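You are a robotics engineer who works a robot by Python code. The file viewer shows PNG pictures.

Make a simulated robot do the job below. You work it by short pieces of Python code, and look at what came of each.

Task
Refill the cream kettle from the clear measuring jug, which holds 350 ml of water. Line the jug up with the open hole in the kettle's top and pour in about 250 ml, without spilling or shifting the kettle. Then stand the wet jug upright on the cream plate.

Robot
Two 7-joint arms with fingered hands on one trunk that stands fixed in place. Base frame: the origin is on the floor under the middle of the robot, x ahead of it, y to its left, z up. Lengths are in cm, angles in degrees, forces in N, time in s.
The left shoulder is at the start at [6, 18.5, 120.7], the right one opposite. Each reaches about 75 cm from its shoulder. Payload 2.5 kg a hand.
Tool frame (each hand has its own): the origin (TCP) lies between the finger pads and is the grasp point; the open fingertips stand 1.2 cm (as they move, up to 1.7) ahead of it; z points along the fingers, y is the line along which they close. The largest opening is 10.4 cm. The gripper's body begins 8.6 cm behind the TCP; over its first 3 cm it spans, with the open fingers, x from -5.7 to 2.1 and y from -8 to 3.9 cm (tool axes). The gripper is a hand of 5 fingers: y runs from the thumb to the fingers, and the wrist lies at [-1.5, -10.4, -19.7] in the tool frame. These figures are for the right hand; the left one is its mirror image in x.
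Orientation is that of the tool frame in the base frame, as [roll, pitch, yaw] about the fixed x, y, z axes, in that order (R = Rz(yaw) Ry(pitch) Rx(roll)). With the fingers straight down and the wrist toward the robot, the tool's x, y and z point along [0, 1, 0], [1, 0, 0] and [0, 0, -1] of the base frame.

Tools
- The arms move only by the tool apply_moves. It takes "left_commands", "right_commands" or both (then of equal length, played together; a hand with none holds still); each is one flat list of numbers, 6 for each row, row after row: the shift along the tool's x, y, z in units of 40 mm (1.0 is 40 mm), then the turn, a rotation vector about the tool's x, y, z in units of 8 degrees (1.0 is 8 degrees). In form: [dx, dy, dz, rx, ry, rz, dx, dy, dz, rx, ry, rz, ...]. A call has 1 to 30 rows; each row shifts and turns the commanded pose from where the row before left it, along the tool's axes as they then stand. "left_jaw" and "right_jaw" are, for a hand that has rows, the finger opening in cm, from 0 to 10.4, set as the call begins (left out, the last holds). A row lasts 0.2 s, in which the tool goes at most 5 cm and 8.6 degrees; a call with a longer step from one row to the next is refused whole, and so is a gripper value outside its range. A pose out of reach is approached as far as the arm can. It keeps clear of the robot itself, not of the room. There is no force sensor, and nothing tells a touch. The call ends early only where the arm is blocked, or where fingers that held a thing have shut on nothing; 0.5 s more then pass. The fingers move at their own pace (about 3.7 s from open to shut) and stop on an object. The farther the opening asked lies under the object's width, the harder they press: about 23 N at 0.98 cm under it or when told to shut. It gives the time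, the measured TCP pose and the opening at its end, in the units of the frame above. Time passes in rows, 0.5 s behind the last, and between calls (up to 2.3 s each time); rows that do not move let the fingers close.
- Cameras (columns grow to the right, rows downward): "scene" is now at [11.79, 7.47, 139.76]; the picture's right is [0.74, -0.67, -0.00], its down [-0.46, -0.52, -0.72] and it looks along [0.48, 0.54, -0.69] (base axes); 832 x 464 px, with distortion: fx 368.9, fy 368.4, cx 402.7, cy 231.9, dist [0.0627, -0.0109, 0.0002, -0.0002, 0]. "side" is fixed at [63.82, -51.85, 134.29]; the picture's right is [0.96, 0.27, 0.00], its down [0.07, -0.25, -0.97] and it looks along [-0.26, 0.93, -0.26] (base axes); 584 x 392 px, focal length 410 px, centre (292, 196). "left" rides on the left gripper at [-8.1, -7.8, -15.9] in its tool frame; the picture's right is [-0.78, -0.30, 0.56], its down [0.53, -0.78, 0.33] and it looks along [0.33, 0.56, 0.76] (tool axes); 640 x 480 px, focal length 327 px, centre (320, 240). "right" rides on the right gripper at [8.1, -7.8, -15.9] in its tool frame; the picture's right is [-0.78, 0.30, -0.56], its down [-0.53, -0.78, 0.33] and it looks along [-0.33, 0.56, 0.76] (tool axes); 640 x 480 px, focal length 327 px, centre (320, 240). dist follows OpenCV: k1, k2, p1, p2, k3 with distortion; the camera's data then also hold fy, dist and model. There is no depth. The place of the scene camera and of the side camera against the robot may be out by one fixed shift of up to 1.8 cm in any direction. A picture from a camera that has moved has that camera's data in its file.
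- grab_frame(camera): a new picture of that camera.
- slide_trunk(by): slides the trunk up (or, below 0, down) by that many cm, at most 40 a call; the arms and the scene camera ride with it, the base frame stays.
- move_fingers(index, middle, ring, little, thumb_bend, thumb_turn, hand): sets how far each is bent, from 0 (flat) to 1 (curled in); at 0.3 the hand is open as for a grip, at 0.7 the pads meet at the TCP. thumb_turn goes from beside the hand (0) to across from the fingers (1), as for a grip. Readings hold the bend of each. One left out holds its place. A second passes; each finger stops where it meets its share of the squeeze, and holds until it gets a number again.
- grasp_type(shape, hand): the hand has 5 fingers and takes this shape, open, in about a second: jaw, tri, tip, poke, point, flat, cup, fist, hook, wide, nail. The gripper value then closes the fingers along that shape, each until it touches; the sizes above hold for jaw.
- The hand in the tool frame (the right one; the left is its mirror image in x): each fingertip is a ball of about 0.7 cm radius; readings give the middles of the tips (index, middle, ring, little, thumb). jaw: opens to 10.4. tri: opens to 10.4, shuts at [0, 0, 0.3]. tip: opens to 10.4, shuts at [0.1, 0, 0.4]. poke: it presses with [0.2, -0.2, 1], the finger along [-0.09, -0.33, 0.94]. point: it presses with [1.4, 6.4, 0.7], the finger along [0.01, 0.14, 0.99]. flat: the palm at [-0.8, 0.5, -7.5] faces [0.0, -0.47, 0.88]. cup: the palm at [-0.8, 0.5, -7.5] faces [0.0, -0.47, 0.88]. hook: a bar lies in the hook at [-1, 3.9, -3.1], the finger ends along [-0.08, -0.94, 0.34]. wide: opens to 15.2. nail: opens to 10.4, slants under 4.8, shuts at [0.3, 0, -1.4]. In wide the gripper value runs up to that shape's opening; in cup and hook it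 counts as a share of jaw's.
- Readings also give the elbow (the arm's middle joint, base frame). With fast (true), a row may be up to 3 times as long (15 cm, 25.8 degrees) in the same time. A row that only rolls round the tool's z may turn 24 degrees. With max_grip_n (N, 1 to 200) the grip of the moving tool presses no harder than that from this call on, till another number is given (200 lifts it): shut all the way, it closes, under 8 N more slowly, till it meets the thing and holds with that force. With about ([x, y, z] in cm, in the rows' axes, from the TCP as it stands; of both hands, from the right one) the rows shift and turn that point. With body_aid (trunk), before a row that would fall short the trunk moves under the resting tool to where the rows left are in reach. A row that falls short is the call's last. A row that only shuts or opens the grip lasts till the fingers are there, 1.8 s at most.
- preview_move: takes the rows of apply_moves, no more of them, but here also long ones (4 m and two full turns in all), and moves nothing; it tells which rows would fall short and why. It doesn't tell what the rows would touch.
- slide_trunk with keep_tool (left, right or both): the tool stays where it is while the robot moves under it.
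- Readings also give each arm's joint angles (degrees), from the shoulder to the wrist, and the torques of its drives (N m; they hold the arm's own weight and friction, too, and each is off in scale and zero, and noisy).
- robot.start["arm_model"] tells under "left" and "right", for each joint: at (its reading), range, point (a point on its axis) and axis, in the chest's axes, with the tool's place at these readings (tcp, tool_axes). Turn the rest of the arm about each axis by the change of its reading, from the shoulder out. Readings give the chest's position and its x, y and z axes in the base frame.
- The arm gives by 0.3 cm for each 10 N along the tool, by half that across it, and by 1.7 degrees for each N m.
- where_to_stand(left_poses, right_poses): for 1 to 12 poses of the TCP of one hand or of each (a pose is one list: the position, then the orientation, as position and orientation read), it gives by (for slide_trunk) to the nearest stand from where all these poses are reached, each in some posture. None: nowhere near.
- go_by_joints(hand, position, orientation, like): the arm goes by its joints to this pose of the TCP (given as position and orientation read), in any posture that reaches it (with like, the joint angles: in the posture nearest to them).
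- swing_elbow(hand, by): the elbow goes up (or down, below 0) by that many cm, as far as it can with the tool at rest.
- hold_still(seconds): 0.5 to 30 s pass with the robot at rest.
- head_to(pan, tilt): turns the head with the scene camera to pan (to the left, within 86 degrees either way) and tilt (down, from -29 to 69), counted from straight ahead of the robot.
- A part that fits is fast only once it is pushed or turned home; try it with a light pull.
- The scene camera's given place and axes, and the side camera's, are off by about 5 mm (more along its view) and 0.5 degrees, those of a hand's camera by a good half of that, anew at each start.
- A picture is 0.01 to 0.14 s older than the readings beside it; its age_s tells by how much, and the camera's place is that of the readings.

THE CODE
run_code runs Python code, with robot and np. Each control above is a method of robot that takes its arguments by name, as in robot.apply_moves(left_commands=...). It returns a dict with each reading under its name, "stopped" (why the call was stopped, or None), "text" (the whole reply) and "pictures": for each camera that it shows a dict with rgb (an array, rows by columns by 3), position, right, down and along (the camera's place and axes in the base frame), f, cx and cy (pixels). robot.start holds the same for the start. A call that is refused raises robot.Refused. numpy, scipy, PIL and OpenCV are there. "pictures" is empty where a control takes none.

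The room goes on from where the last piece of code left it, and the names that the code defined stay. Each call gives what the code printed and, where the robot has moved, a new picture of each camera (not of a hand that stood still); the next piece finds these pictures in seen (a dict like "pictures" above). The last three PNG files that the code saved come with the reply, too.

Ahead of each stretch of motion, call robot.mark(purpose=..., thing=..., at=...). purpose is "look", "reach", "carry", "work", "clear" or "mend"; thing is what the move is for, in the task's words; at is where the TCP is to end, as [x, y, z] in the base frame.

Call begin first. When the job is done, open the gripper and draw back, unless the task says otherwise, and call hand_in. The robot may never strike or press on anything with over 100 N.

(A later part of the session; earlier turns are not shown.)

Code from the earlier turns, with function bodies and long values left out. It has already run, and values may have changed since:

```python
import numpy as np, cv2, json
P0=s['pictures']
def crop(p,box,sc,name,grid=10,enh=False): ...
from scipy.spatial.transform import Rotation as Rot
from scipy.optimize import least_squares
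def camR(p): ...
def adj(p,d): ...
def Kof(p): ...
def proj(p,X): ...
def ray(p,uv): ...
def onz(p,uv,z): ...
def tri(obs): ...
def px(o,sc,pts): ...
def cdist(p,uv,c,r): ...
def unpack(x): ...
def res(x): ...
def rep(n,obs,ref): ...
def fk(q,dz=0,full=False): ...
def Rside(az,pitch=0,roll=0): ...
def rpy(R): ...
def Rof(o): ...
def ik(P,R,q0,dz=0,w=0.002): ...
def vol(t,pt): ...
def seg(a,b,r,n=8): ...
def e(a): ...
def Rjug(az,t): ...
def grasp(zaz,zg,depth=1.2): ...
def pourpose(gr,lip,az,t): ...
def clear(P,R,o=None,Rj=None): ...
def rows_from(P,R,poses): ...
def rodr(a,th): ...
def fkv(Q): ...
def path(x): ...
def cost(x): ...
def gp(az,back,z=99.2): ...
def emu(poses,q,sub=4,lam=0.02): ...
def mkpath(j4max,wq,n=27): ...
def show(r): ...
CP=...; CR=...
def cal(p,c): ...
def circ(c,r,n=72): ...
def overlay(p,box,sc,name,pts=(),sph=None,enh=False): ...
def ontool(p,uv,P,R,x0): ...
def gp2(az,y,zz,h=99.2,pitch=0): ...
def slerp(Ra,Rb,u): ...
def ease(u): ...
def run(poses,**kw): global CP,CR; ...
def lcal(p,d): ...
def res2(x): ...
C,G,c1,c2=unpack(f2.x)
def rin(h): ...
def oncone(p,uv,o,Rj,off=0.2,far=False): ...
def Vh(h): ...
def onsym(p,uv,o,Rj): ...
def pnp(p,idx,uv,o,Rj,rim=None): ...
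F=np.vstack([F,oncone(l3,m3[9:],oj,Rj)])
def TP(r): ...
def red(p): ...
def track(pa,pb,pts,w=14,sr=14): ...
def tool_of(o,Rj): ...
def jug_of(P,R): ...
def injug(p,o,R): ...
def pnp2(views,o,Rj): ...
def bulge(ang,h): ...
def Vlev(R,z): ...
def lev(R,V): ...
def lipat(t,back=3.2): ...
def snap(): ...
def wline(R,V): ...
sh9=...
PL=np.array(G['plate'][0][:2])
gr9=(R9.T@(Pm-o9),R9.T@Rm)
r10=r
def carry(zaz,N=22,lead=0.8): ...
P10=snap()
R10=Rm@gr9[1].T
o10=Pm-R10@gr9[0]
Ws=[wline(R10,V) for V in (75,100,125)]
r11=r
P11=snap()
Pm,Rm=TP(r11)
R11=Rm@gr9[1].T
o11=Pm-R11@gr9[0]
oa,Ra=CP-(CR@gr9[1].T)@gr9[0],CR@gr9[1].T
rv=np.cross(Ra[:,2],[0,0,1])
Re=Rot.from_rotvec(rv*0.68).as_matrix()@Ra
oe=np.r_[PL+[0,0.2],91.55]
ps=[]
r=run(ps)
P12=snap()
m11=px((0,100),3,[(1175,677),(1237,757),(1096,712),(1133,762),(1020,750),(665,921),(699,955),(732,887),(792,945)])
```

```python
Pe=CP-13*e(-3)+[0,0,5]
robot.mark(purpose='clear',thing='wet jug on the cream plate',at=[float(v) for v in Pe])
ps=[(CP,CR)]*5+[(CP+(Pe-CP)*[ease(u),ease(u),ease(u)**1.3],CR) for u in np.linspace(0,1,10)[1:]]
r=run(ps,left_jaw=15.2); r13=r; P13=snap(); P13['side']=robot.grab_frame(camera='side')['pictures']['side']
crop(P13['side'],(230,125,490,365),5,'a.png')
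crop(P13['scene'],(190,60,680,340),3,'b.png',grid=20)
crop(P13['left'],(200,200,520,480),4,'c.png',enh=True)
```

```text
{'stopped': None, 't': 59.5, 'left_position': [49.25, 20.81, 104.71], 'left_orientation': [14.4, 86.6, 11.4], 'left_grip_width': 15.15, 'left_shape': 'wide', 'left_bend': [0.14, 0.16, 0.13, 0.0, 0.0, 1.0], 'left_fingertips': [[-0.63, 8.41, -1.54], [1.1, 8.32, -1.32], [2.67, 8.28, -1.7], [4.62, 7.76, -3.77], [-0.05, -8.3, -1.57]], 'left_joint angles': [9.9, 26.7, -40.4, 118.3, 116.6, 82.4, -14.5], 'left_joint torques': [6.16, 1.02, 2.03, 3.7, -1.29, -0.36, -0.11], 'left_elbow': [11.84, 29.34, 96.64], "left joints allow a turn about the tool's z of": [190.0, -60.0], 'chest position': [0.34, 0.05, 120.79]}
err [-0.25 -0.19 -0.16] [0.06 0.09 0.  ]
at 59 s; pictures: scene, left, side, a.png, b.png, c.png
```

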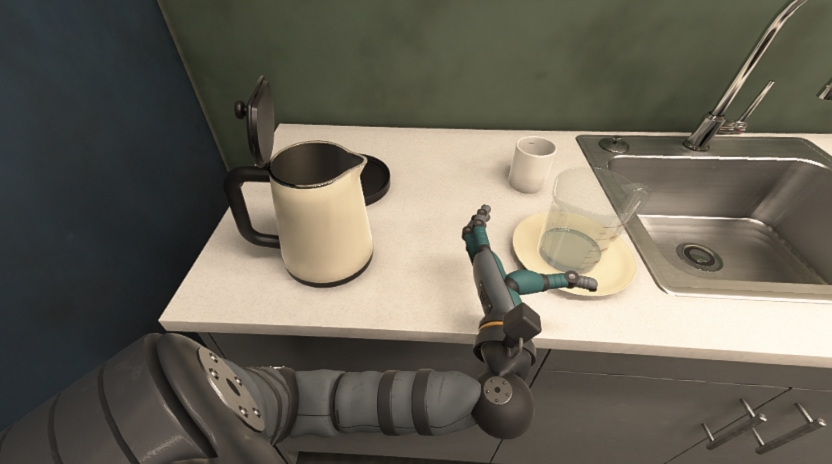

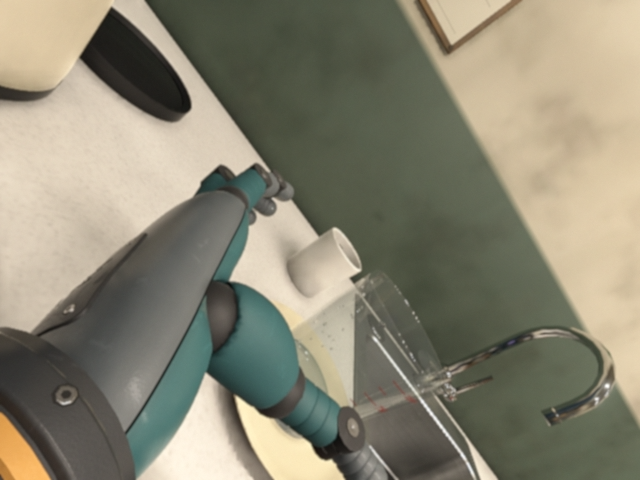

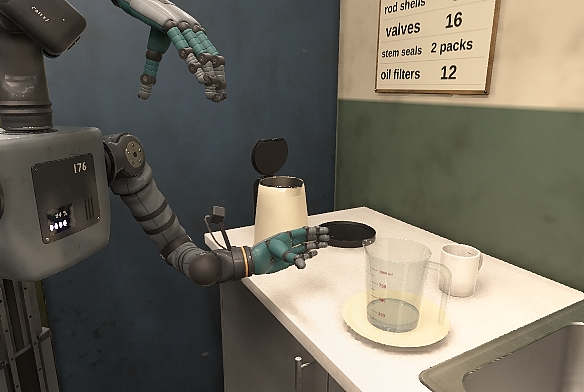

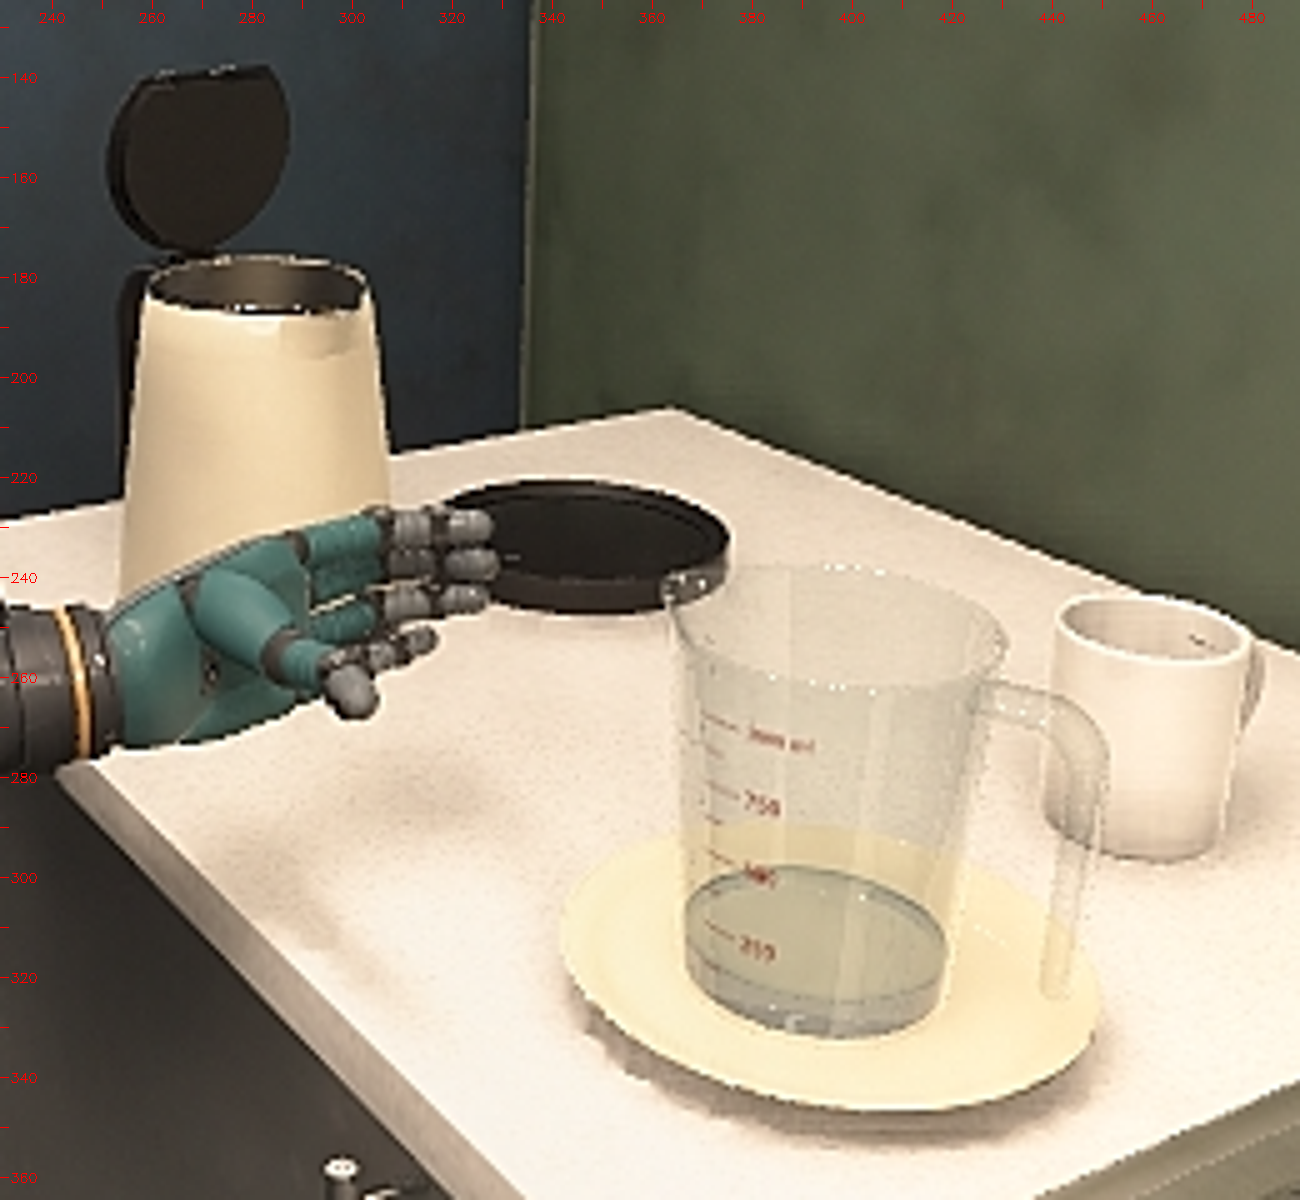

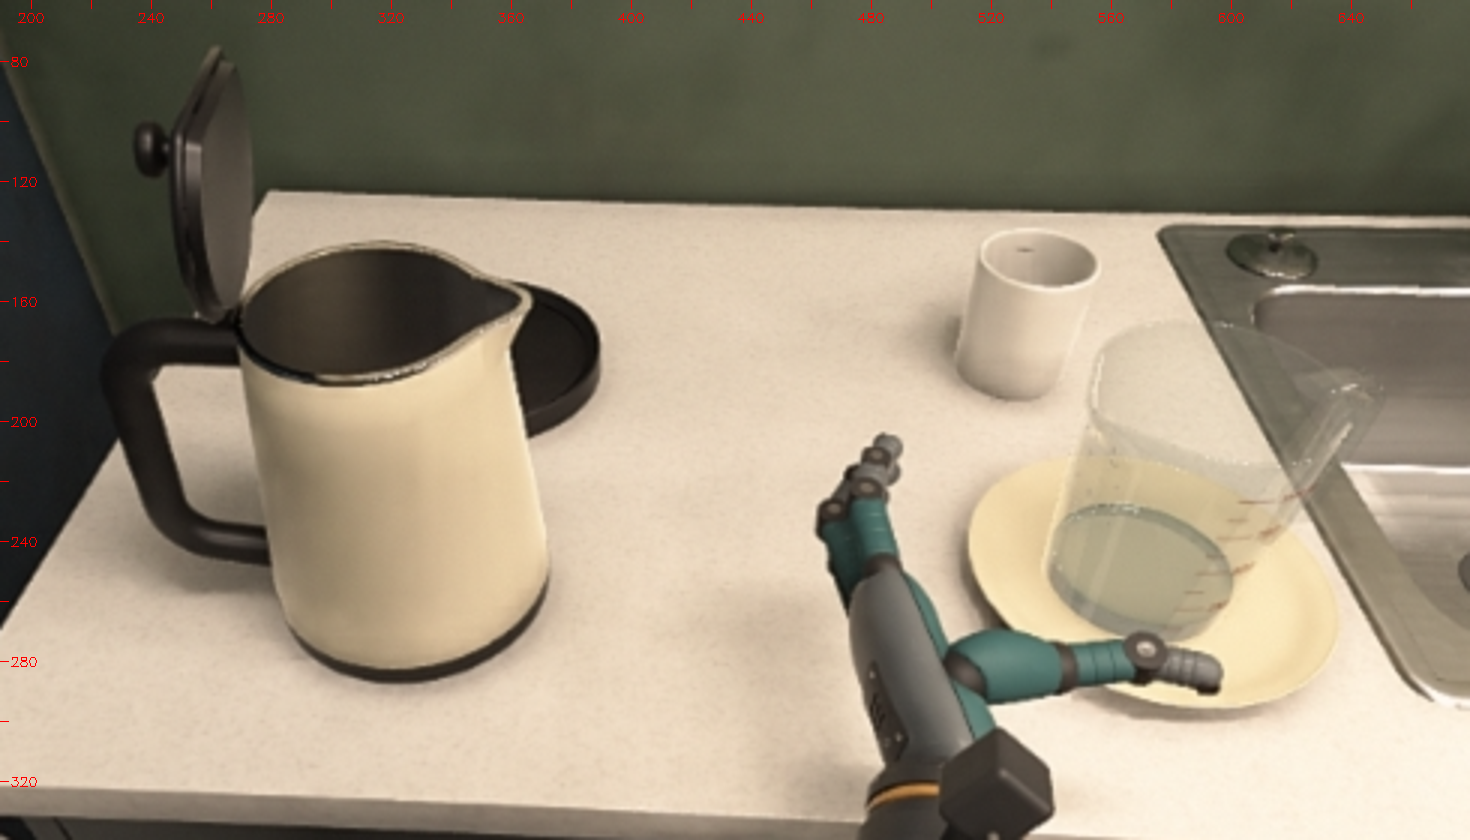

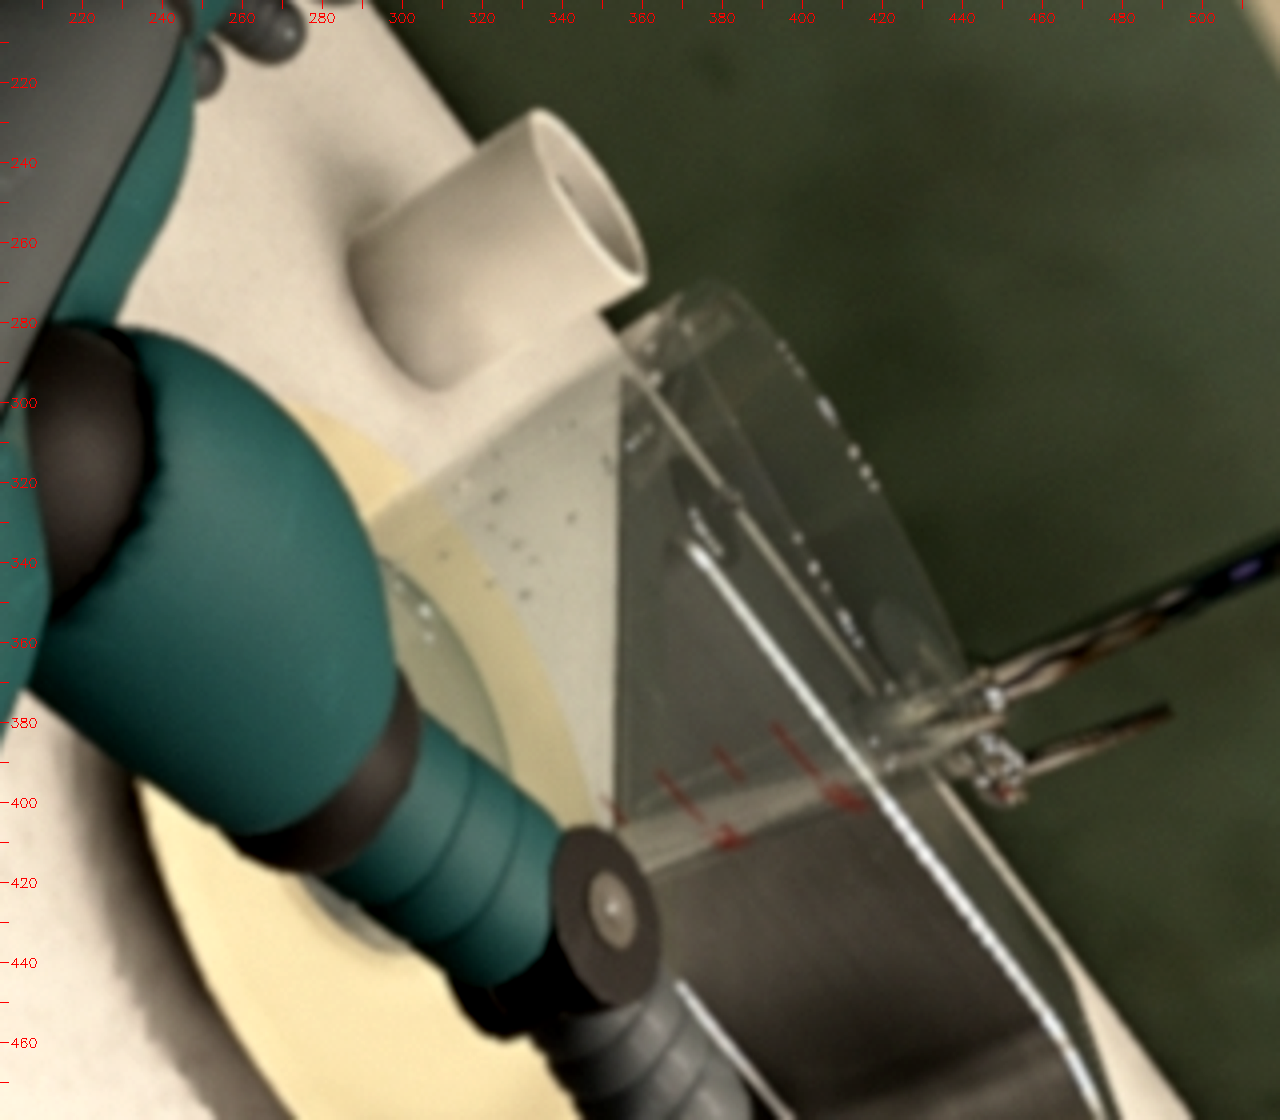

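```python
sd=cal(P13['side'],'side')
wt=px((230,125),5,[(686,915),(720,878),(790,865),(870,878),(930,915),(948,955),(910,993),(835,1003),(760,987),(705,955)])
bt=px((230,125),5,[(695,975),(740,1015),(790,1033),(840,1038),(900,1027),(938,995)])
ft=least_squares(lambda x:np.r_[cdist(sd,wt,(x[0],x[1],x[2]+x[3]),rin(.25+x[3])),cdist(sd,bt,x[:3],4.73)],[63.5,20.6,91.9,1.4])
print(ft.x,'ml left',Vh(.25+ft.x[3]),'off plate centre',ft.x[:2]-PL)
def gry(p,b): return cv2.cvtColor(p['rgb'].astype(np.uint8),cv2.COLOR_RGB2GRAY)[b[1]:b[3],b[0]:b[2]].astype(np.float32)
print('kettle shift px',cv2.phaseCorrelate(gry(P0['side'],(244,132,316,212)),gry(P13['side'],(244,132,316,212))))
Pm,Rm=TP(r13); tp=Pm+np.array(r13['left_fingertips'])@Rm.T; print('tips to jug wall',np.hypot(*(tp[:,:2]-PL).T)-5.9-0.7)
```

```text
[63.31 20.57 92.14  1.52] ml left 109.4271892288444 off plate centre [-0.32 -0.07]
kettle shift px ((0.007506395590425541, -0.006145780542105683), 0.9856139539016617)
tips to jug wall [11.16 10.84 11.1  12.68 11.65]
at 59 s; pictures: none, as the robot has not moved
```

Request:
hand_in()

```text
Handed in.
```

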